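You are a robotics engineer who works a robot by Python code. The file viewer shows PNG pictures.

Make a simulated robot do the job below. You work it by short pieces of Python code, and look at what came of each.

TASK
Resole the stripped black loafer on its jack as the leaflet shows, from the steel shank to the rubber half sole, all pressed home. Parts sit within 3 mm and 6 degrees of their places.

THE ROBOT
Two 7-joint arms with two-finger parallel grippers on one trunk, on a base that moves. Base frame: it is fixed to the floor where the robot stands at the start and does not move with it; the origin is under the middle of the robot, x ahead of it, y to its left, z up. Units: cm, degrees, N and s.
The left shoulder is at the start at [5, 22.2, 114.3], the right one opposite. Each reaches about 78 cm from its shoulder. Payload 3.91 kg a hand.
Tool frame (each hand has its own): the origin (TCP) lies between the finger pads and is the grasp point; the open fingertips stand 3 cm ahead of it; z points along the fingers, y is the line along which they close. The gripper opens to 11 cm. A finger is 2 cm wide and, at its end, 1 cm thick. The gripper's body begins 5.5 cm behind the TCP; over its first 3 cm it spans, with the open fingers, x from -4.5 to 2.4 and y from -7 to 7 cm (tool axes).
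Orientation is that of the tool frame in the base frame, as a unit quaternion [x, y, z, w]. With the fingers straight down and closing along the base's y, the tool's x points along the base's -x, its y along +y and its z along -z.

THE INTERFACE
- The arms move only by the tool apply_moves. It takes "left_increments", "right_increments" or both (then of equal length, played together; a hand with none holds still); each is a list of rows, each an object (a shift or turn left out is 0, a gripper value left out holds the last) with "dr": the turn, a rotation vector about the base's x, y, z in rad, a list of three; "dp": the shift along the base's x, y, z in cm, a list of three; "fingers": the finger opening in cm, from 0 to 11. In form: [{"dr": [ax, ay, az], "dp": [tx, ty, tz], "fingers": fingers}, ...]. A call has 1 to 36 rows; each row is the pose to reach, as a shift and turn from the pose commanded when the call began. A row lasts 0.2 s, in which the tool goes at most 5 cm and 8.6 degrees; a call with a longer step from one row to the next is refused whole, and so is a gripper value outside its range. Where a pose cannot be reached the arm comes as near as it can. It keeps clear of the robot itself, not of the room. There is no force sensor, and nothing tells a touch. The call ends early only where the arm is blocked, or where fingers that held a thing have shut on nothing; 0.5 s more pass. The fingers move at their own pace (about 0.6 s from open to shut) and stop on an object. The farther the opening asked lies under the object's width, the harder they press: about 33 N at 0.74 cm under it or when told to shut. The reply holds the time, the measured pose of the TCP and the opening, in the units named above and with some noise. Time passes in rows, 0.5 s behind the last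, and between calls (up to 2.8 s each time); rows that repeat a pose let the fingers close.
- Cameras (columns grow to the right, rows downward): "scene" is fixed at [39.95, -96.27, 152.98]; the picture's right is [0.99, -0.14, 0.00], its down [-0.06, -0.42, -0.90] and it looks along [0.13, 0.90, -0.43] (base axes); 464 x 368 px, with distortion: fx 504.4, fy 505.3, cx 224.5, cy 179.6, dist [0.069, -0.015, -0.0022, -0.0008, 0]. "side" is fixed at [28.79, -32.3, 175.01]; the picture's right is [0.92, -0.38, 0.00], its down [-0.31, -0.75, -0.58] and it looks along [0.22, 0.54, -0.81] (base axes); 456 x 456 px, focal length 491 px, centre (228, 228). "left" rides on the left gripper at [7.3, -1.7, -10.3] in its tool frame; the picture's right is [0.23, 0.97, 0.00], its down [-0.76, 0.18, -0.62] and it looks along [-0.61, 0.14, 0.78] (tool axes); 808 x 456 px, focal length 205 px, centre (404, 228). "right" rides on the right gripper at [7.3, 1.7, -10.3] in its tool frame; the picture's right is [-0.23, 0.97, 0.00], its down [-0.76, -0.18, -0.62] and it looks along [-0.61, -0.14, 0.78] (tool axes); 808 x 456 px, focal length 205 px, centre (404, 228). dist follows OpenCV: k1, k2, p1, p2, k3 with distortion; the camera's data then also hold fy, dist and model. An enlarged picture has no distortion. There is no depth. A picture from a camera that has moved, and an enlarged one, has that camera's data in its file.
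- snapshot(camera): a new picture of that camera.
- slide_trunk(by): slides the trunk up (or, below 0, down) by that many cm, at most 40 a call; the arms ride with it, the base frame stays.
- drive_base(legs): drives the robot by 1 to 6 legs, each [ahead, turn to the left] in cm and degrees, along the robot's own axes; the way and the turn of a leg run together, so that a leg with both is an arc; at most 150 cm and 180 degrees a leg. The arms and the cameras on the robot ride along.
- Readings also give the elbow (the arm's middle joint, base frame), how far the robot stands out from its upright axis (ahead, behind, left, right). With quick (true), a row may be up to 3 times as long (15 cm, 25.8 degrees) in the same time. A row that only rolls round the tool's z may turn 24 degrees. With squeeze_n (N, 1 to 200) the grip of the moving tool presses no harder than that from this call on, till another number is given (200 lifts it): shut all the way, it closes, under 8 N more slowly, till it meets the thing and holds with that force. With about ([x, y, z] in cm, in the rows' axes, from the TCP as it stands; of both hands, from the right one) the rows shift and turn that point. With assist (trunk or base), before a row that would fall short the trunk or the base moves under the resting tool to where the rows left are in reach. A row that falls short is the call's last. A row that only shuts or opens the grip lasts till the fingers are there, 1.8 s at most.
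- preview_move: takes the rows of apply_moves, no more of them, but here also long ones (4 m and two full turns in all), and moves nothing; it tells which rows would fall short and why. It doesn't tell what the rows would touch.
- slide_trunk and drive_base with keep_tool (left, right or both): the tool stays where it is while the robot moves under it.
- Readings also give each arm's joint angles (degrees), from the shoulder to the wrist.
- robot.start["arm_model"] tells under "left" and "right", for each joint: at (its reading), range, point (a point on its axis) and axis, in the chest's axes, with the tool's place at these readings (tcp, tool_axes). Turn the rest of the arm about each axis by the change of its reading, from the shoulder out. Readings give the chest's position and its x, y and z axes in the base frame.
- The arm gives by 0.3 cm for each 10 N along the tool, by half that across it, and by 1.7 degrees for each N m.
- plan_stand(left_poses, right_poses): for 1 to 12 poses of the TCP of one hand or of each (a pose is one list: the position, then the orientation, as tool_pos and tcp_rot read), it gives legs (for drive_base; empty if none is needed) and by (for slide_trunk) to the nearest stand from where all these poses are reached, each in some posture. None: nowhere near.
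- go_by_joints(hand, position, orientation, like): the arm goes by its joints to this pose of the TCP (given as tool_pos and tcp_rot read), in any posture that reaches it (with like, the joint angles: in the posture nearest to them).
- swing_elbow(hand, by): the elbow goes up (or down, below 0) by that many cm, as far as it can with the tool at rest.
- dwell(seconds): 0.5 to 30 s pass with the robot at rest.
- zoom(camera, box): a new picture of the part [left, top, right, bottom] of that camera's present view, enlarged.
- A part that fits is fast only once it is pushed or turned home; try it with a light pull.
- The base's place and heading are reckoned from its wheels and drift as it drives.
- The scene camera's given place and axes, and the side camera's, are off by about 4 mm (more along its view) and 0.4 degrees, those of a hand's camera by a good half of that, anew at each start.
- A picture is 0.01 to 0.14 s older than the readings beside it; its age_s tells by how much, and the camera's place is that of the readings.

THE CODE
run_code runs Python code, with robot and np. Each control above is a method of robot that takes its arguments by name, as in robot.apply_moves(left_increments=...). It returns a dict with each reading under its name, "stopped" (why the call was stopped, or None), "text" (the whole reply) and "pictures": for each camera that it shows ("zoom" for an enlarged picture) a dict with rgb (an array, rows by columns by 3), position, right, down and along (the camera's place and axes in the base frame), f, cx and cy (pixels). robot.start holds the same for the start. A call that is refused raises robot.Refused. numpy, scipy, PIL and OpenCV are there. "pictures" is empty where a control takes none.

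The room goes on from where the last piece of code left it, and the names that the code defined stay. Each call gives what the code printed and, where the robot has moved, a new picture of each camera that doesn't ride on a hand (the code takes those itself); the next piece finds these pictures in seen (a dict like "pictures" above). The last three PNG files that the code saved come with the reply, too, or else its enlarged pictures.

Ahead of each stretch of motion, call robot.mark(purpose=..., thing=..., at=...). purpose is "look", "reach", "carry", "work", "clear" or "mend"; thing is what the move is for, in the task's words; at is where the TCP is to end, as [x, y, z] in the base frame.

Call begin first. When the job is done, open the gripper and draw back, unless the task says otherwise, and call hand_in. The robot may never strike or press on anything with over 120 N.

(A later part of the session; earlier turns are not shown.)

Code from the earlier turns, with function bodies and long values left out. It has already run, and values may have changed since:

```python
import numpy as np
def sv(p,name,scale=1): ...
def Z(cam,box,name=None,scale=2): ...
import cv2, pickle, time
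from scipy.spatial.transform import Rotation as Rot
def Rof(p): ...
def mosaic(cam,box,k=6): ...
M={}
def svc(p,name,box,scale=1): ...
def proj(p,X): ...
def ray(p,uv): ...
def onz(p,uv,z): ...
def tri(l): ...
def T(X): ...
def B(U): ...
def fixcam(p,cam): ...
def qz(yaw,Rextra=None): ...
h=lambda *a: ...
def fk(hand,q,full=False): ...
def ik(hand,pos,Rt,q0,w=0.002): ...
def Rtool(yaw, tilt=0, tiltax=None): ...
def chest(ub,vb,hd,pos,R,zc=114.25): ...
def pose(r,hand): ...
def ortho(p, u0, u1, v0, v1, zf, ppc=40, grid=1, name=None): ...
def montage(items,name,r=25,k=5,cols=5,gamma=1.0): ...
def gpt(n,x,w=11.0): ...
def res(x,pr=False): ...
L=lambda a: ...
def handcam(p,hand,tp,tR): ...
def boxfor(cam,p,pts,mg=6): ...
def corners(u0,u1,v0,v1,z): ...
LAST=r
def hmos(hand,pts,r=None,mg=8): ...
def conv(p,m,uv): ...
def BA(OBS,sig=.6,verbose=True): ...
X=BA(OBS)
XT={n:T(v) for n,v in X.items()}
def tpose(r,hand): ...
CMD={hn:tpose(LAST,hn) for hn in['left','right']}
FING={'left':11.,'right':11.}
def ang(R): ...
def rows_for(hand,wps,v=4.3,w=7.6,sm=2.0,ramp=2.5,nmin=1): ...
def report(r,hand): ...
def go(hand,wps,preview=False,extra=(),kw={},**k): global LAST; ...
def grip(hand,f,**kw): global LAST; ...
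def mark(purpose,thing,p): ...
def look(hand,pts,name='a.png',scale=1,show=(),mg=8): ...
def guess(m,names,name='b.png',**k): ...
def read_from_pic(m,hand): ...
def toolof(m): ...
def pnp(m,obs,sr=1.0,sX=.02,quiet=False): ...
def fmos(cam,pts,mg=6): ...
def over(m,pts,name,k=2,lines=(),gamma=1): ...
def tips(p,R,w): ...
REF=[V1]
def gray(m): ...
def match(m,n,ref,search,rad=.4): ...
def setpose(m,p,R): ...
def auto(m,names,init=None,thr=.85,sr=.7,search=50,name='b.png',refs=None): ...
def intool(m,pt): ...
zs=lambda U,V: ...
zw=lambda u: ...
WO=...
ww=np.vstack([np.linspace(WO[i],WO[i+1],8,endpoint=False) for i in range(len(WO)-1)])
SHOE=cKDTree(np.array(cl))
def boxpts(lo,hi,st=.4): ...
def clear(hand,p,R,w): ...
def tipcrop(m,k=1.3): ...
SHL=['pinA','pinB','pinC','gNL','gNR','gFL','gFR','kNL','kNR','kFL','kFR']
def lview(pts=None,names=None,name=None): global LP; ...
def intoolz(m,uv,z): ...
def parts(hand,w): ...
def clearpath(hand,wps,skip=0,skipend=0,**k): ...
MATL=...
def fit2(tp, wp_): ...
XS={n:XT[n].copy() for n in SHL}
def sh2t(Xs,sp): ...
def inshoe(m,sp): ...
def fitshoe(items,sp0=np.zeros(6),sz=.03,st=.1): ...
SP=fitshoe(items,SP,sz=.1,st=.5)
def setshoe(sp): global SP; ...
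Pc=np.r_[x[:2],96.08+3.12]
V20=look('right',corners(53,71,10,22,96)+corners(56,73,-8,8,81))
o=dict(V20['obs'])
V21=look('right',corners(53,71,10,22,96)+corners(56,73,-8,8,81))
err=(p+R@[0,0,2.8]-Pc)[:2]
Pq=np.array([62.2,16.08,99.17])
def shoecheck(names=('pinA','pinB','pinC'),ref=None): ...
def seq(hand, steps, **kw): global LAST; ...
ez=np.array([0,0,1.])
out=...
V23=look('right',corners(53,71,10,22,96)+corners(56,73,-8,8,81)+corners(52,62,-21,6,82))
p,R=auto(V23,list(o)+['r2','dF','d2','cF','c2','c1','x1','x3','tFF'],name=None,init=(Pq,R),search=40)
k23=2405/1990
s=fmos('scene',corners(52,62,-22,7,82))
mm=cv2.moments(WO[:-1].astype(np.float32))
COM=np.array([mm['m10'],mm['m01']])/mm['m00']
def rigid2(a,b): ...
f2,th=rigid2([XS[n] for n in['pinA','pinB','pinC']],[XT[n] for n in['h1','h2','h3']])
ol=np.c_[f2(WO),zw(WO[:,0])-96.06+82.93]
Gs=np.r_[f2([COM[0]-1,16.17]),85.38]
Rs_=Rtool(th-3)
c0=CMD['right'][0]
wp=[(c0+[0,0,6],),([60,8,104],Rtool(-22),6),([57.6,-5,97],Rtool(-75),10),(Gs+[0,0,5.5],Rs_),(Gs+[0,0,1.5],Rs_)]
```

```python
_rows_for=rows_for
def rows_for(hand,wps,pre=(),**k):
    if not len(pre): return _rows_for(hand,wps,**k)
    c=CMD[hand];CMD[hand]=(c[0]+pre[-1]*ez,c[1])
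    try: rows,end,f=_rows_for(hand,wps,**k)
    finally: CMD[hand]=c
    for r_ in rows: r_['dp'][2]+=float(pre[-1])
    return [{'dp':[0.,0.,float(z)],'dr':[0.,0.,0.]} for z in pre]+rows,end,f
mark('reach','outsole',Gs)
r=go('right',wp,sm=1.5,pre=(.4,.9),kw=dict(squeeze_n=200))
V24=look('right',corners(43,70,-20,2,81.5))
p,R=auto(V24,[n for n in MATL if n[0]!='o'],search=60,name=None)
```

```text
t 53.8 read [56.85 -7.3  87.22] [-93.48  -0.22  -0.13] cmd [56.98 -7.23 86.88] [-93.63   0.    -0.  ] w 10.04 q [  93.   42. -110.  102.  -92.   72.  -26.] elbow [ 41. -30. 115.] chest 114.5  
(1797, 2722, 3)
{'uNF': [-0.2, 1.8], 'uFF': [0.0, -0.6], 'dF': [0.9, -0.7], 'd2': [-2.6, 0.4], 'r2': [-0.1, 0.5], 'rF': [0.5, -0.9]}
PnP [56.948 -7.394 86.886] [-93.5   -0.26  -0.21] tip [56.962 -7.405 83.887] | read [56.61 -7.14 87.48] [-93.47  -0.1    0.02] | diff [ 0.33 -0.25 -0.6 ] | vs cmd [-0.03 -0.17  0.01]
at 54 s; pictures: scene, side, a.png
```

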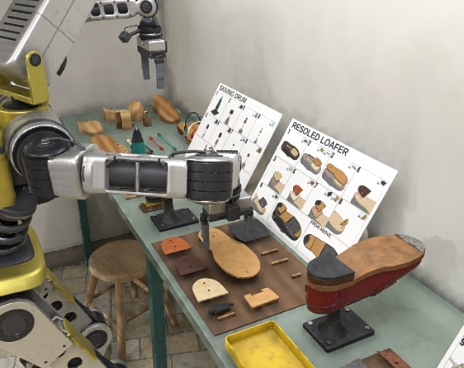

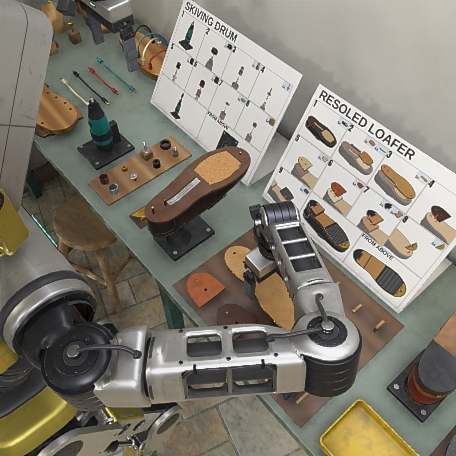

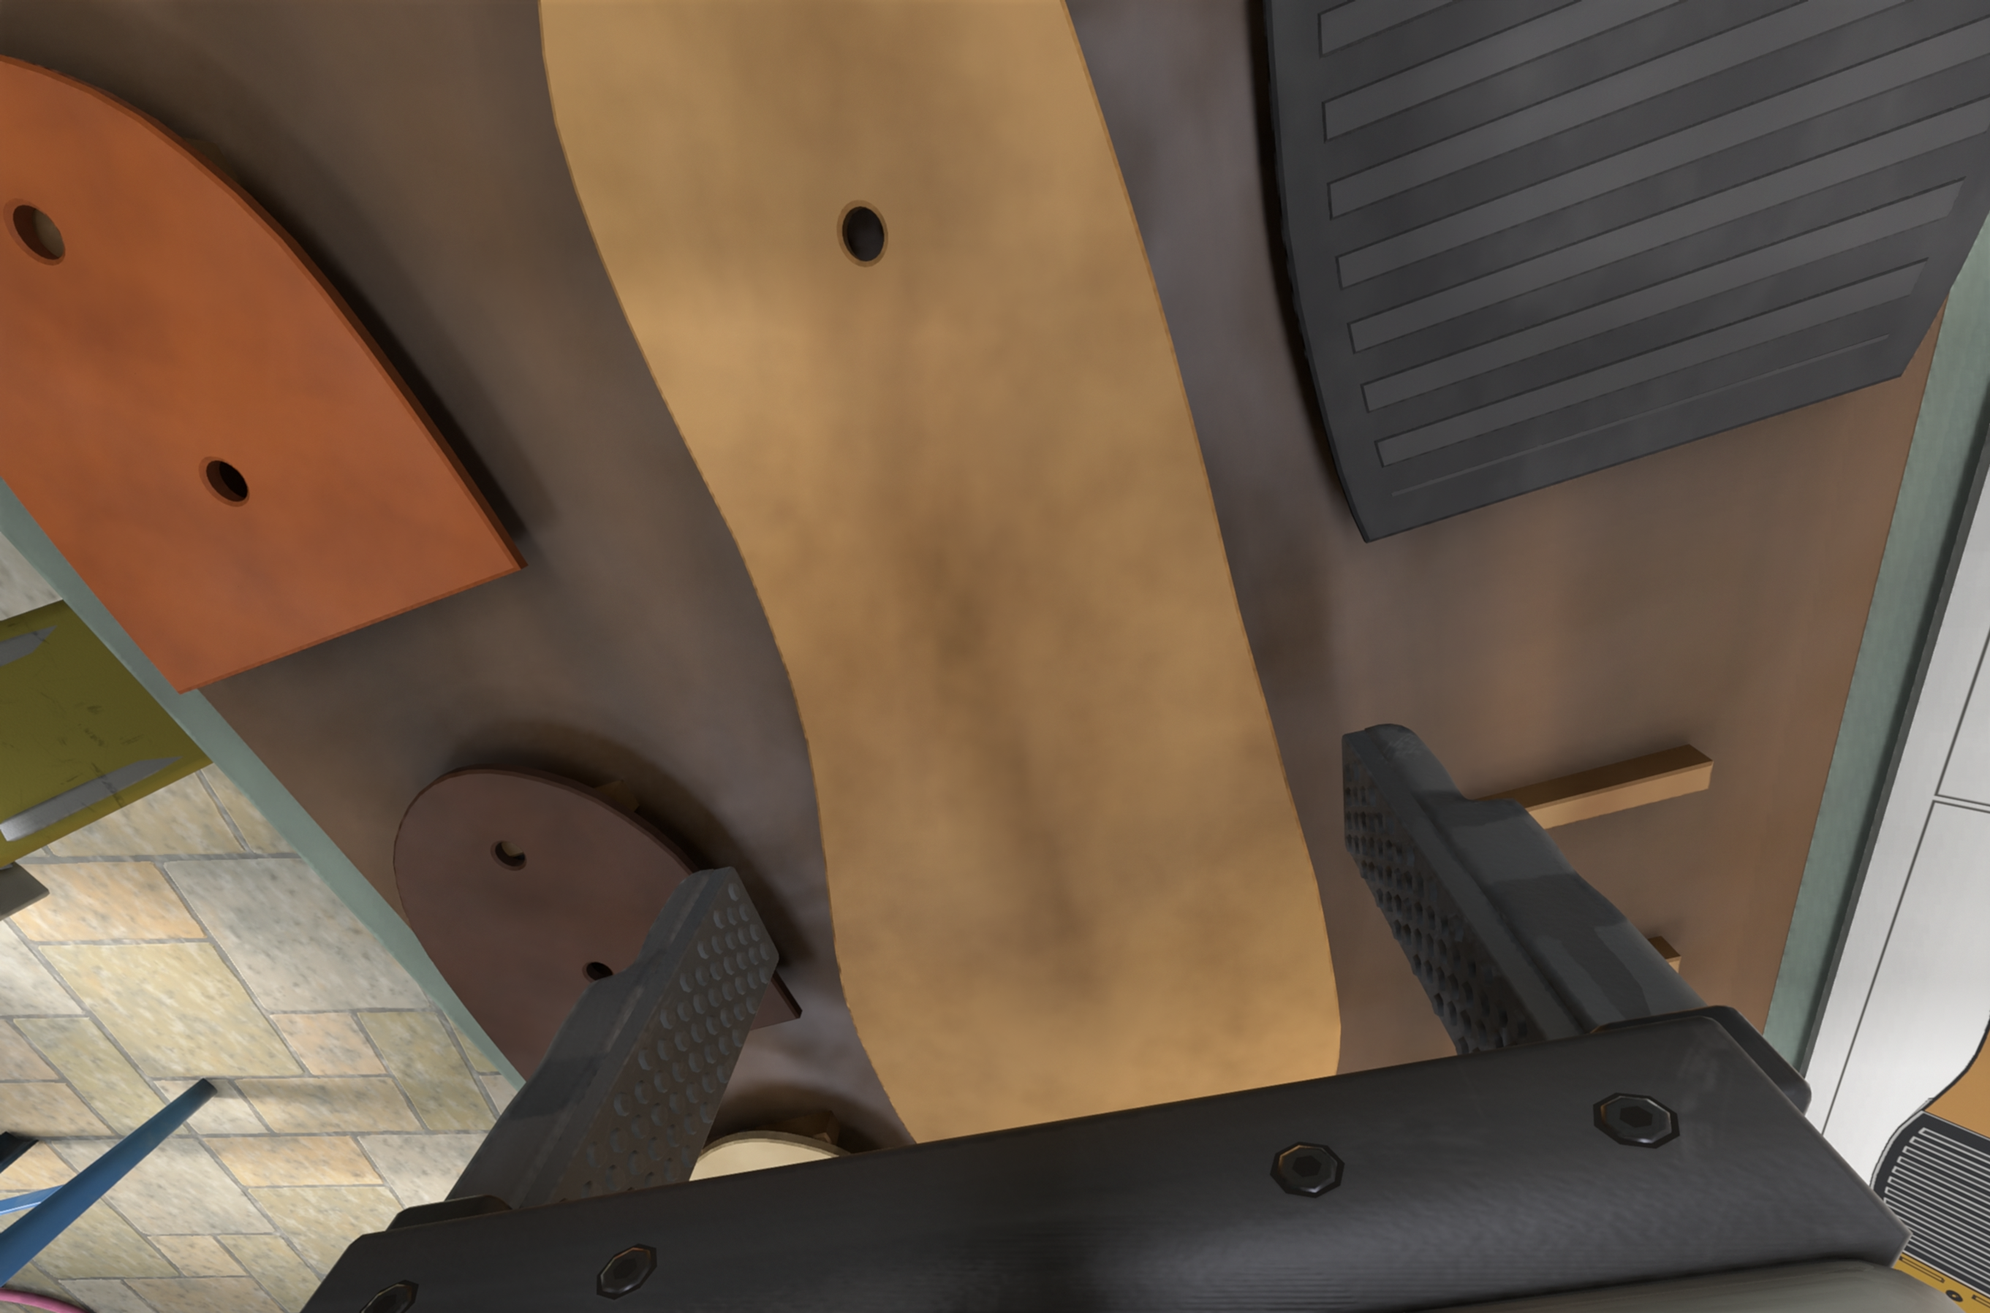

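```python
k24=2722/1990;o=dict(V24['obs']);o.update({n:np.array(uv)*k24 for n,uv in dict(h2=(863,233.5),r1=(34.5,232.5),rN=(179,692),d1=(508,855.5)).items()})
p,R=pnp(V24,o);REF.append(V24);CMD['right']=(p,R)
r=go('right',[(Gs+[.02,0,0],Rs_,9.5)],v=.8)
V25=look('right',corners(43,70,-14,2,81.5),name=None)
p,R=auto(V25,list(o),refs=[V24],name=None)
if abs(p[2]-Gs[2])<.12 and abs(p[0]-Gs[0])<.25:
    r=grip('right',0,squeeze_n=14)
    V26=look('right',corners(43,70,-14,2,81.5))
    p,R=auto(V26,[n for n in o if n[0]!='h'],refs=[V24],name=None,init=(p,R))
    S26=fmos('scene',corners(52,62,-22,7,82));over(S26,tips(p,R,9),'b.png',2.5,gamma=.7)
```

```text
{'uNF': [-1.0, 2.3], 'uFF': [0.4, -0.2], 'dF': [1.2, -1.6], 'd2': [-1.7, -0.5], 'r2': [2.1, 1.2], 'rF': [1.3, -0.5], 'h2': [0.3, -5.5], 'r1': [0.1, -0.2], 'rN': [-0.7, 1.1], 'd1': [-1.7, 1.1]}
PnP [56.924 -7.401 86.871] [-93.47  -0.41  -0.19] tip [56.945 -7.411 83.871] | read [56.61 -7.14 87.48] [-93.47  -0.1    0.02] | diff [ 0.31 -0.26 -0.61] | vs cmd [-0.06 -0.18 -0.01]
t 55.1 read [56.93 -7.03 85.74] [-93.55   0.26   0.38] cmd [57.   -7.23 85.38] [-93.63   0.    -0.  ] w 9.48 q [  91.   41. -110.  100.  -92.   71.  -26.] elbow [ 42. -30. 114.] chest 114.5  
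(1691, 2950, 3)
{'uNF': [1.3, -0.1], 'uFF': [-0.5, 0.8], 'dF': [0.6, 0.4], 'r2': [0.4, 0.2], 'rF': [-0.6, 0.1], 'h2': [-1.4, -1.0], 'd1': [0.2, -0.3]}
PnP [56.999 -7.169 85.341] [-93.39  -0.16   0.01] tip [57.008 -7.169 82.341] | read [56.62 -7.02 85.75] [-93.45   0.22   0.23] | diff [ 0.38 -0.15 -0.41] | vs cmd [-0.    0.06 -0.04]
t 56.1 read [56.93 -7.03 85.74] [-93.55   0.19   0.28] cmd [57.   -7.23 85.38] [-93.63   0.    -0.  ] w 8.72 q [  91.   41. -110.  100.  -92.   71.  -26.] elbow [ 42. -30. 114.] chest 114.5  
(1691, 2953, 3)
{'uNF': [0.9, -0.2], 'uFF': [-0.5, 0.2], 'dF': [0.2, 0.1], 'd2': [0.6, 1.1], 'r2': [-0.9, 0.3], 'rF': [-1.5, 0.0], 'rN': [2.7, -1.2], 'd1': [-0.4, -0.3]}
PnP [56.987 -7.166 85.345] [-93.37  -0.21   0.05] tip [56.998 -7.163 82.345] | read [56.62 -7.02 85.76] [-93.43   0.19   0.22] | diff [ 0.37 -0.15 -0.41] | vs cmd [-0.02  0.06 -0.04]
at 56 s; pictures: scene, side, a.png, b.png
```

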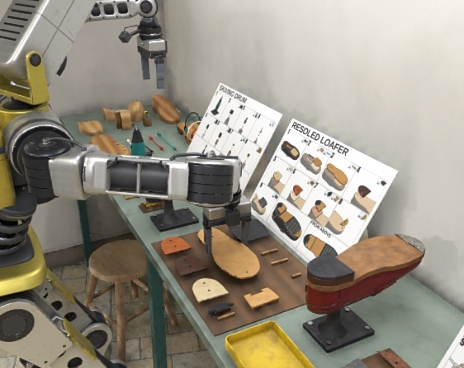

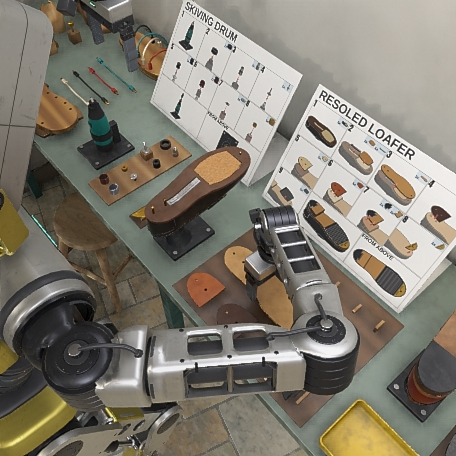

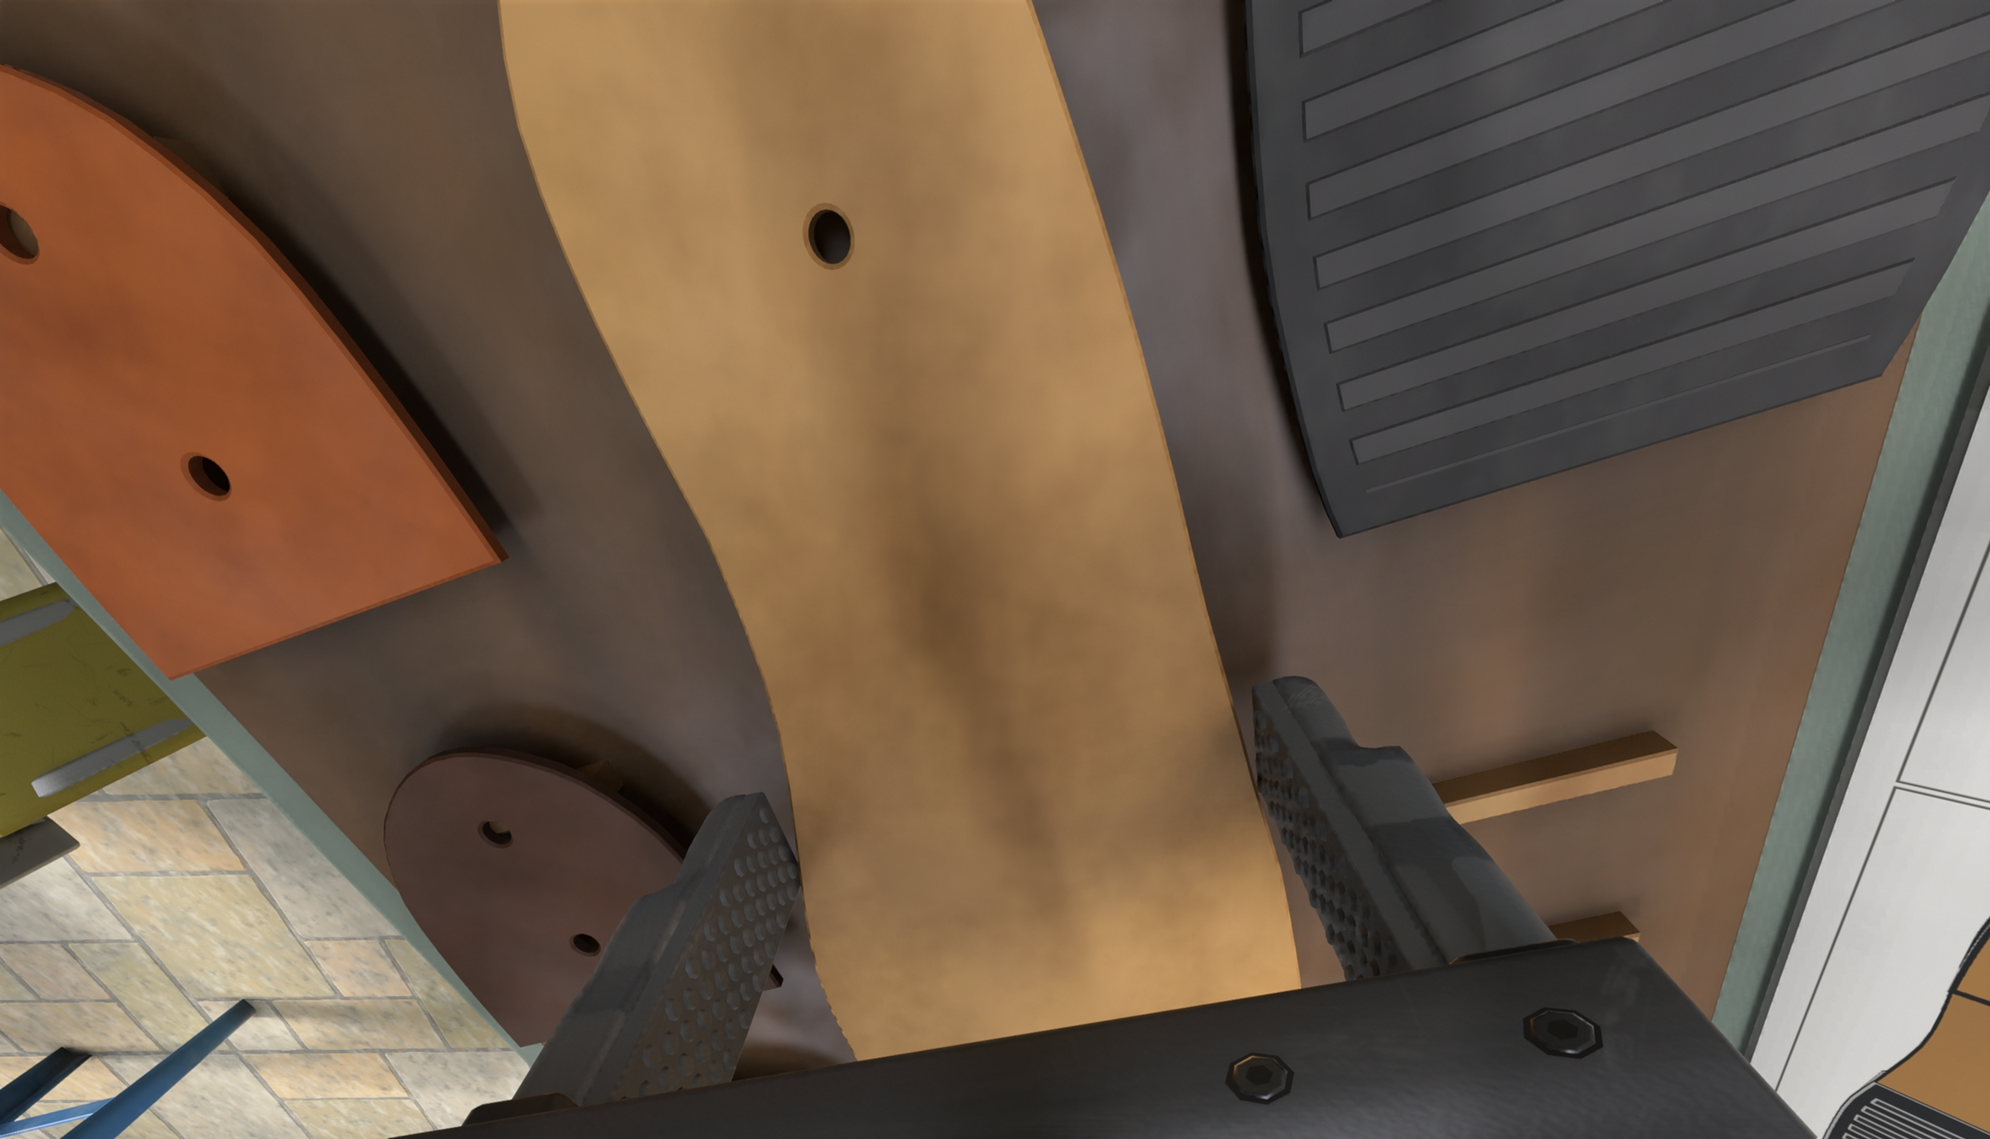

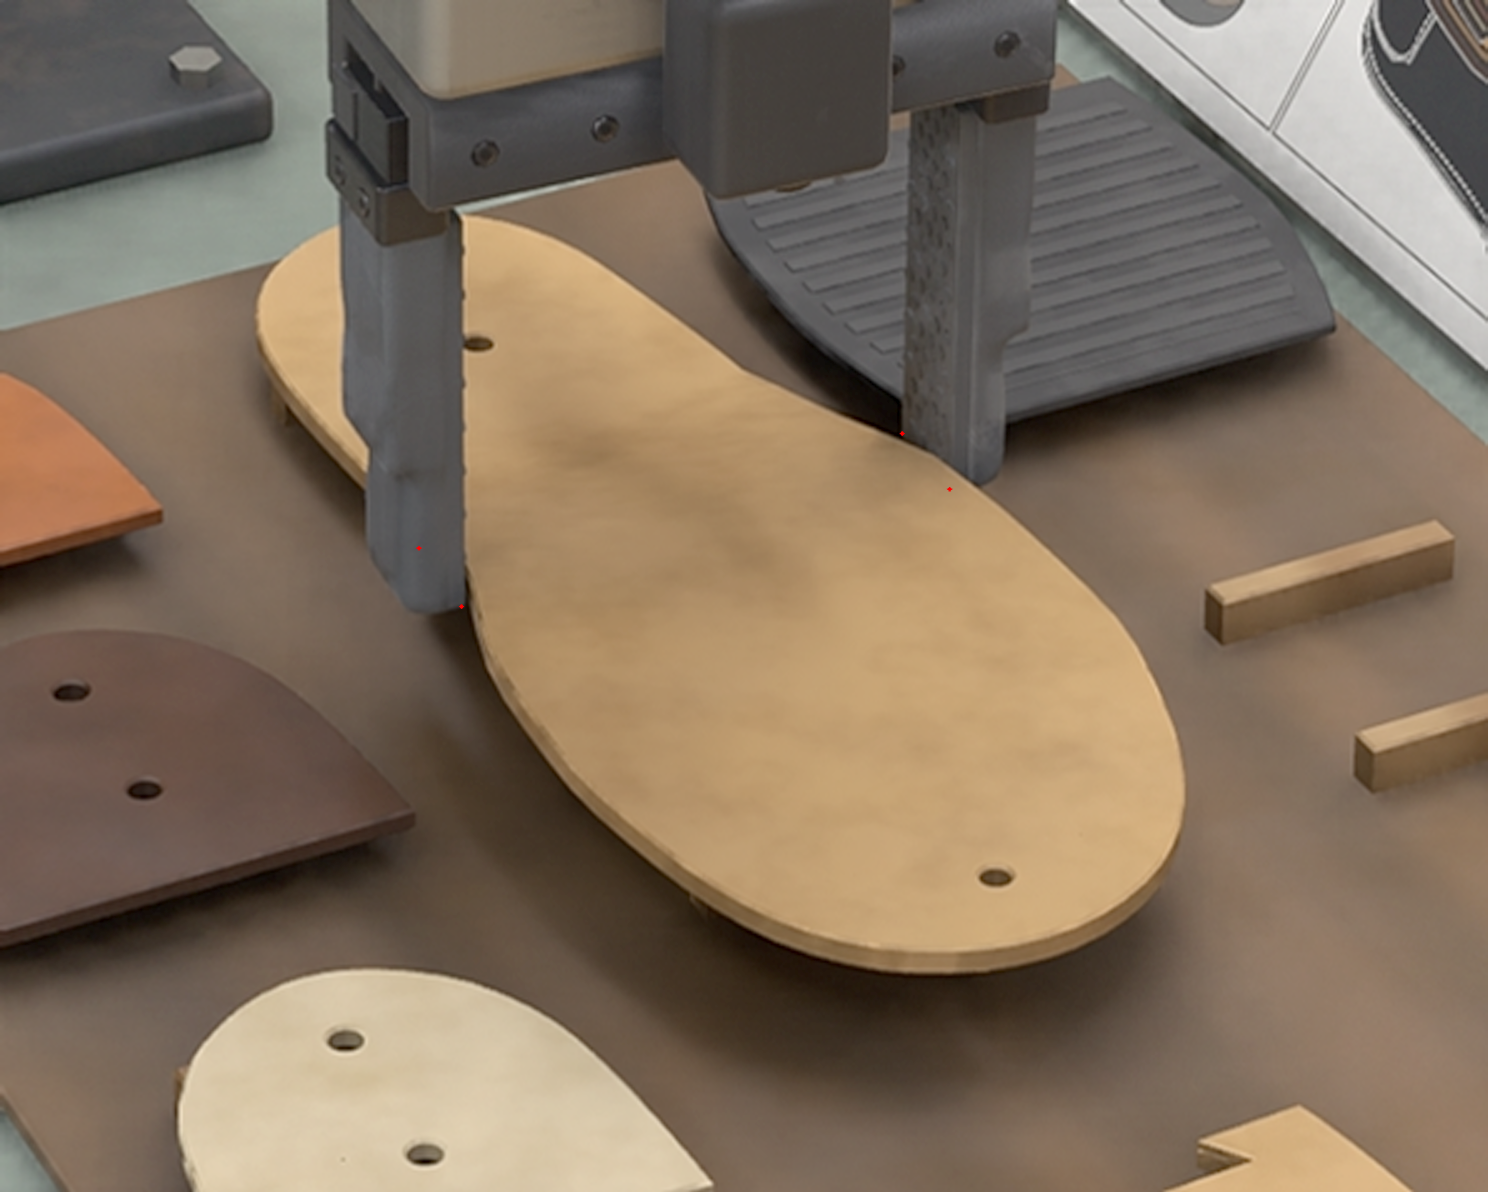

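```python
k26=2953/1990
a_=T(onz(V26,np.array((828.5,236))*k26,81.32));b_=T(onz(S26,match(S26,'h3o',M['scene'],8)[0],82.93));print(a_,b_)
f2,th=rigid2([XT['h2'],XT['h3']],[a_,b_]);SOt={n:intool(V26,np.r_[f2(XT[n]),XT[n][2]]) for n in['h1','h2','h3']};print(SOt)
def measure_shoe(names=('pinA','pinB','pinC'),free=False):
    items=[]
    for cam in['scene','side']:
        m=fmos(cam,corners(43,70,11,21,96))
        for n in names:
            a=match(inshoe(m,SP),n+'_',M[cam],8)
            if a and a[1]>.85: items.append((m,n,a[0],.3))
    sp=fitshoe(items,SP,sz=.1 if free else .005,st=.5 if free else .02);return sp
setshoe(measure_shoe())
x,e=fit2([SOt[n] for n in['h1','h2','h3']],[XT[n] for n in['pinA','pinB','pinC']]);print(x,e)
Ps=np.r_[x[:2],96.08+.47+SOt['h3'][2]];print(Ps)
mark('carry','outsole',Ps)
r=go('right',[(CMD['right'][0]+[0,0,2],)],v=1.0)
V27=look('right',corners(43,70,-14,2,81.5),name=None)
p,R=auto(V27,[n for n in o if n[0]!='h'],refs=[V24],name=None)
s=fmos('scene',corners(52,62,-22,7,84));over(s,[p+R@v for v in SOt.values()],'b.png',2.5,gamma=.7)
montage([('h2',m_,proj(m_,B(toolof(m_)[0]+toolof(m_)[1]@SOt['h2']))) for m_ in(V26,V27)],'a.png',r=60,k=3,cols=2)
```

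```text
[56.94660596  1.09570799 81.32      ] [ 56.29006491 -19.24548416  82.93      ]
{'h1': array([11.29531364, -0.7954005 ,  4.0446995 ]), 'h2': array([ 8.20631425, -0.53874716,  4.03207532]), 'h3': array([-12.06772217,   0.00429459,   2.400727  ])}
shoe [ 0.014 -0.036  0.    -0.    -0.003  0.232] [('pinA', [-0.0, 0.1]), ('pinB', [-0.1, 0.0]), ('pinC', [0.1, -0.1])]
[56.46844728 16.26033937 -2.59909667] [[ 0.01397947 -0.00455745]
 [ 0.013603    0.00482113]
 [-0.02758247 -0.00026368]]
[56.46844728 16.26033937 98.950727  ]
t 57.3 read [56.65 -6.93 87.71] [-93.55   0.19   0.28] cmd [57.   -7.23 87.38] [-93.63   0.    -0.  ] w 8.72 q [  93.   42. -109.  102.  -91.   73.  -26.] elbow [ 41. -30. 115.] chest 114.5  
(1614, 2601, 3)
{'uNF': [-0.9, 0.1], 'uFF': [0.3, 0.0], 'dF': [-0.3, -0.2], 'd2': [0.8, 0.5], 'r2': [0.4, -0.1], 'rF': [0.4, -0.3], 'rN': [-0.8, 0.2], 'd1': [-0.1, -0.2]}
PnP [56.915 -7.241 87.4  ] [-93.45  -0.02   0.11] tip [56.916 -7.235 84.4  ] | read [56.66 -6.94 87.92] [-93.57   0.17   0.19] | diff [ 0.26 -0.3  -0.52] | vs cmd [-0.09 -0.02  0.02]
at 57 s; pictures: scene, side, b.png, a.png
```

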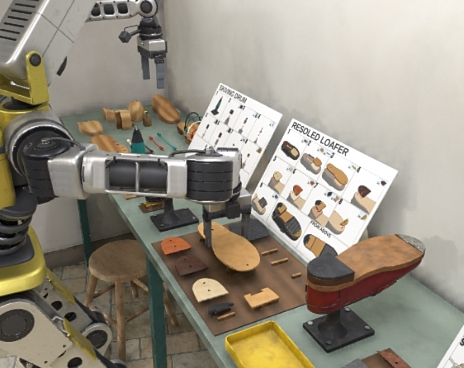

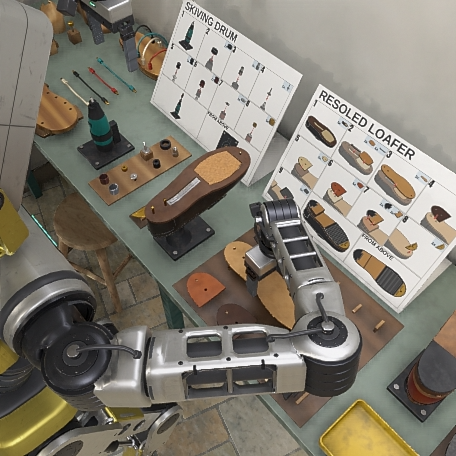

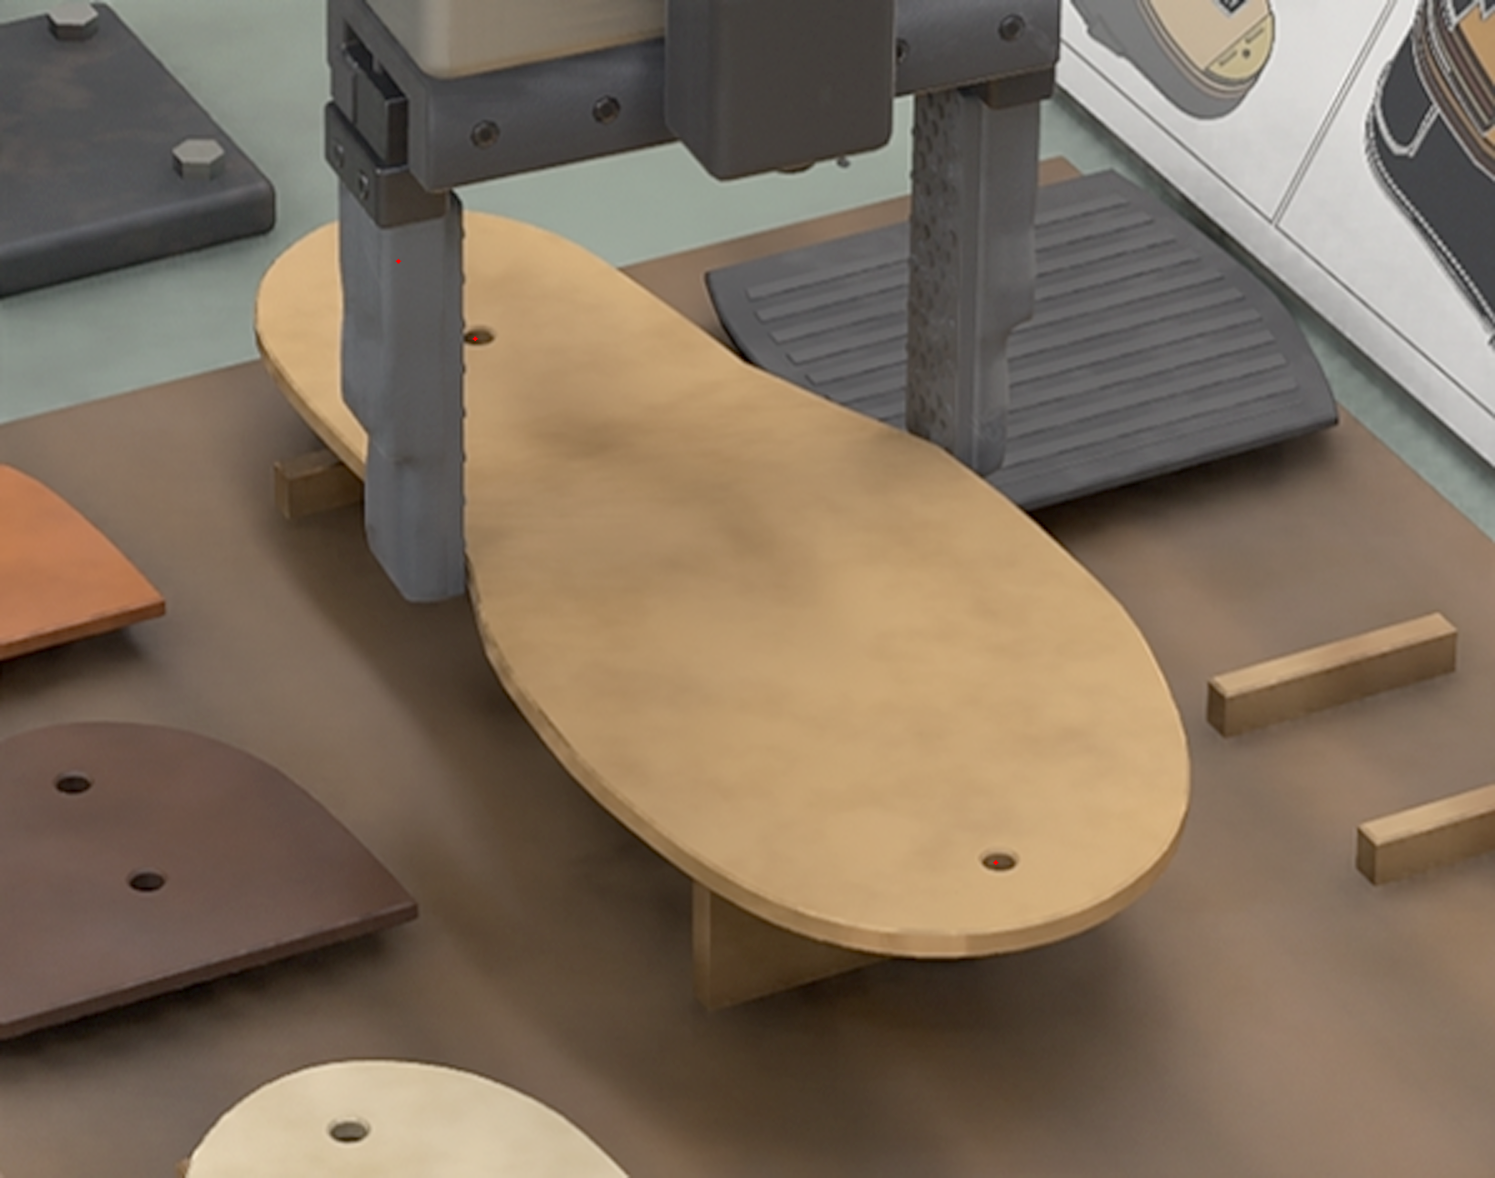

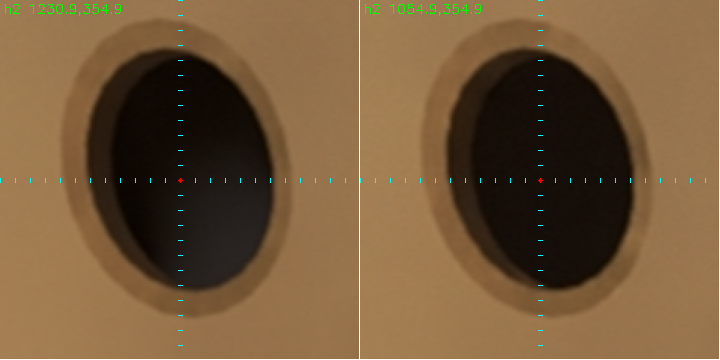

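```python
Rps=Rtool(x[2])
solepts=(np.c_[ww,zw(ww[:,0])]-Ps)@Rps
def heldclear(hand,wps,pts,**k):
    rows,_,_=rows_for(hand,wps,**k);p0,R0=CMD[hand];o_=[];um=0
    for r_ in rows:
        q=p0+T(r_['dp'])+pts@(Rot.from_rotvec(T(r_['dr'])).as_matrix()@R0).T;o_.append(SHOE.query(q)[0].min());um=max(um,q[:,0].max())
    print('held',np.round(o_,1),'umax',round(um,1));return o_
wp=[([57,-7.2,95],Rtool(-78)),([57,-3,104],Rtool(-42)),([56.6,9,106],Rtool(-10)),(Ps+[0,-1,5.8],Rps),(Ps+[.1,-.2,2.9],Rps)]
kk=dict(v=3.5,w=6.5)
c=clearpath('right',wp,**kk);hc=heldclear('right',wp,solepts,**kk);r=go('right',wp,preview=True,**kk)
if 'every row' in r['text'] and min(hc[:-2])>1.8:
    r=go('right',wp,**kk)
    V28=look('right',corners(46,62,11,21,98)+corners(44,73,-8,29,81))
    p,R=auto(V28,['r1','r2','rF','rN','d1','d2','dF','uNF','uFF','uNB','eH','eF','eN'],search=50,name=None,sr=.3)
    l=lview(corners(60,71,11,21,99.5),names=['eH','eN','eF','bNL','bFL','uNF']);over(l,[p+R@v for v in SOt.values()],'b.png',1)
    s=fmos('scene',corners(43,70,11,21,97));over(s,[p+R@v for v in SOt.values()],'c.png',2.7,gamma=.7)
```

```text
{'body': 11.29, 'blk': 11.79, 'cam': 8.88, 'carr': 10.09, 'wrist': 15.6} fingers [17.5 17.2 16.6 15.8 14.7 13.5 12.3 11.4 10.7  9.7  8.2  6.9  6.3  6.5  6.6  6.1  4.8  3.2  2.7]
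held [7.6 6.8 6.4 6.7 6.8 6.6 6.5 6.9 7.5 7.7 7.2 6.7 6.2 6.1 5.2 4.1 3.  2.  1.7] umax 70.4
19 every row is in reach
t 61.5 read [ 56.24  16.33 102.28] [-2.6  -0.02  0.11] cmd [ 56.57  16.06 101.85] [-2.6  0.  -0. ] w 8.72 q [ 103.    3.  -94.   77.  -77.   90. -102.] elbow [ 47. -11. 121.] chest 114.53  
(1549, 1890, 3)
{'r1': [0.2, -0.0], 'r2': [-0.2, 0.5], 'rF': [0.8, 0.3], 'rN': [-0.3, 0.5], 'd1': [2.4, -0.4], 'd2': [-0.3, 0.1], 'dF': [-1.8, -0.8], 'uNF': [-0.0, -0.1], 'eH': [-0.4, -0.7], 'eF': [0.3, 0.3]}
PnP [ 56.55   16.302 101.998] [-2.65  0.02  0.1 ] tip [56.549 16.307 98.998] | read [ 56.26  16.51 102.33] [-2.57 -0.    0.01] | diff [ 0.28 -0.21 -0.33] | vs cmd [-0.02  0.24  0.15]
{'eH': [0.0, -0.1], 'eN': [0.1, 0.1], 'eF': [-0.0, -0.1], 'bNL': [-0.1, 0.1]}
PnP [ 56.048  40.117 116.872] [ 0.79  0.01 -0.07] tip [ 56.048  40.113 113.872] | read [ 55.7   40.14 117.17] [ 1.01 -0.02  0.  ] | diff [ 0.35 -0.02 -0.3 ] | vs cmd [ 0.32  0.03 -0.32]
at 62 s; pictures: scene, side, a.png, b.png, c.png
```

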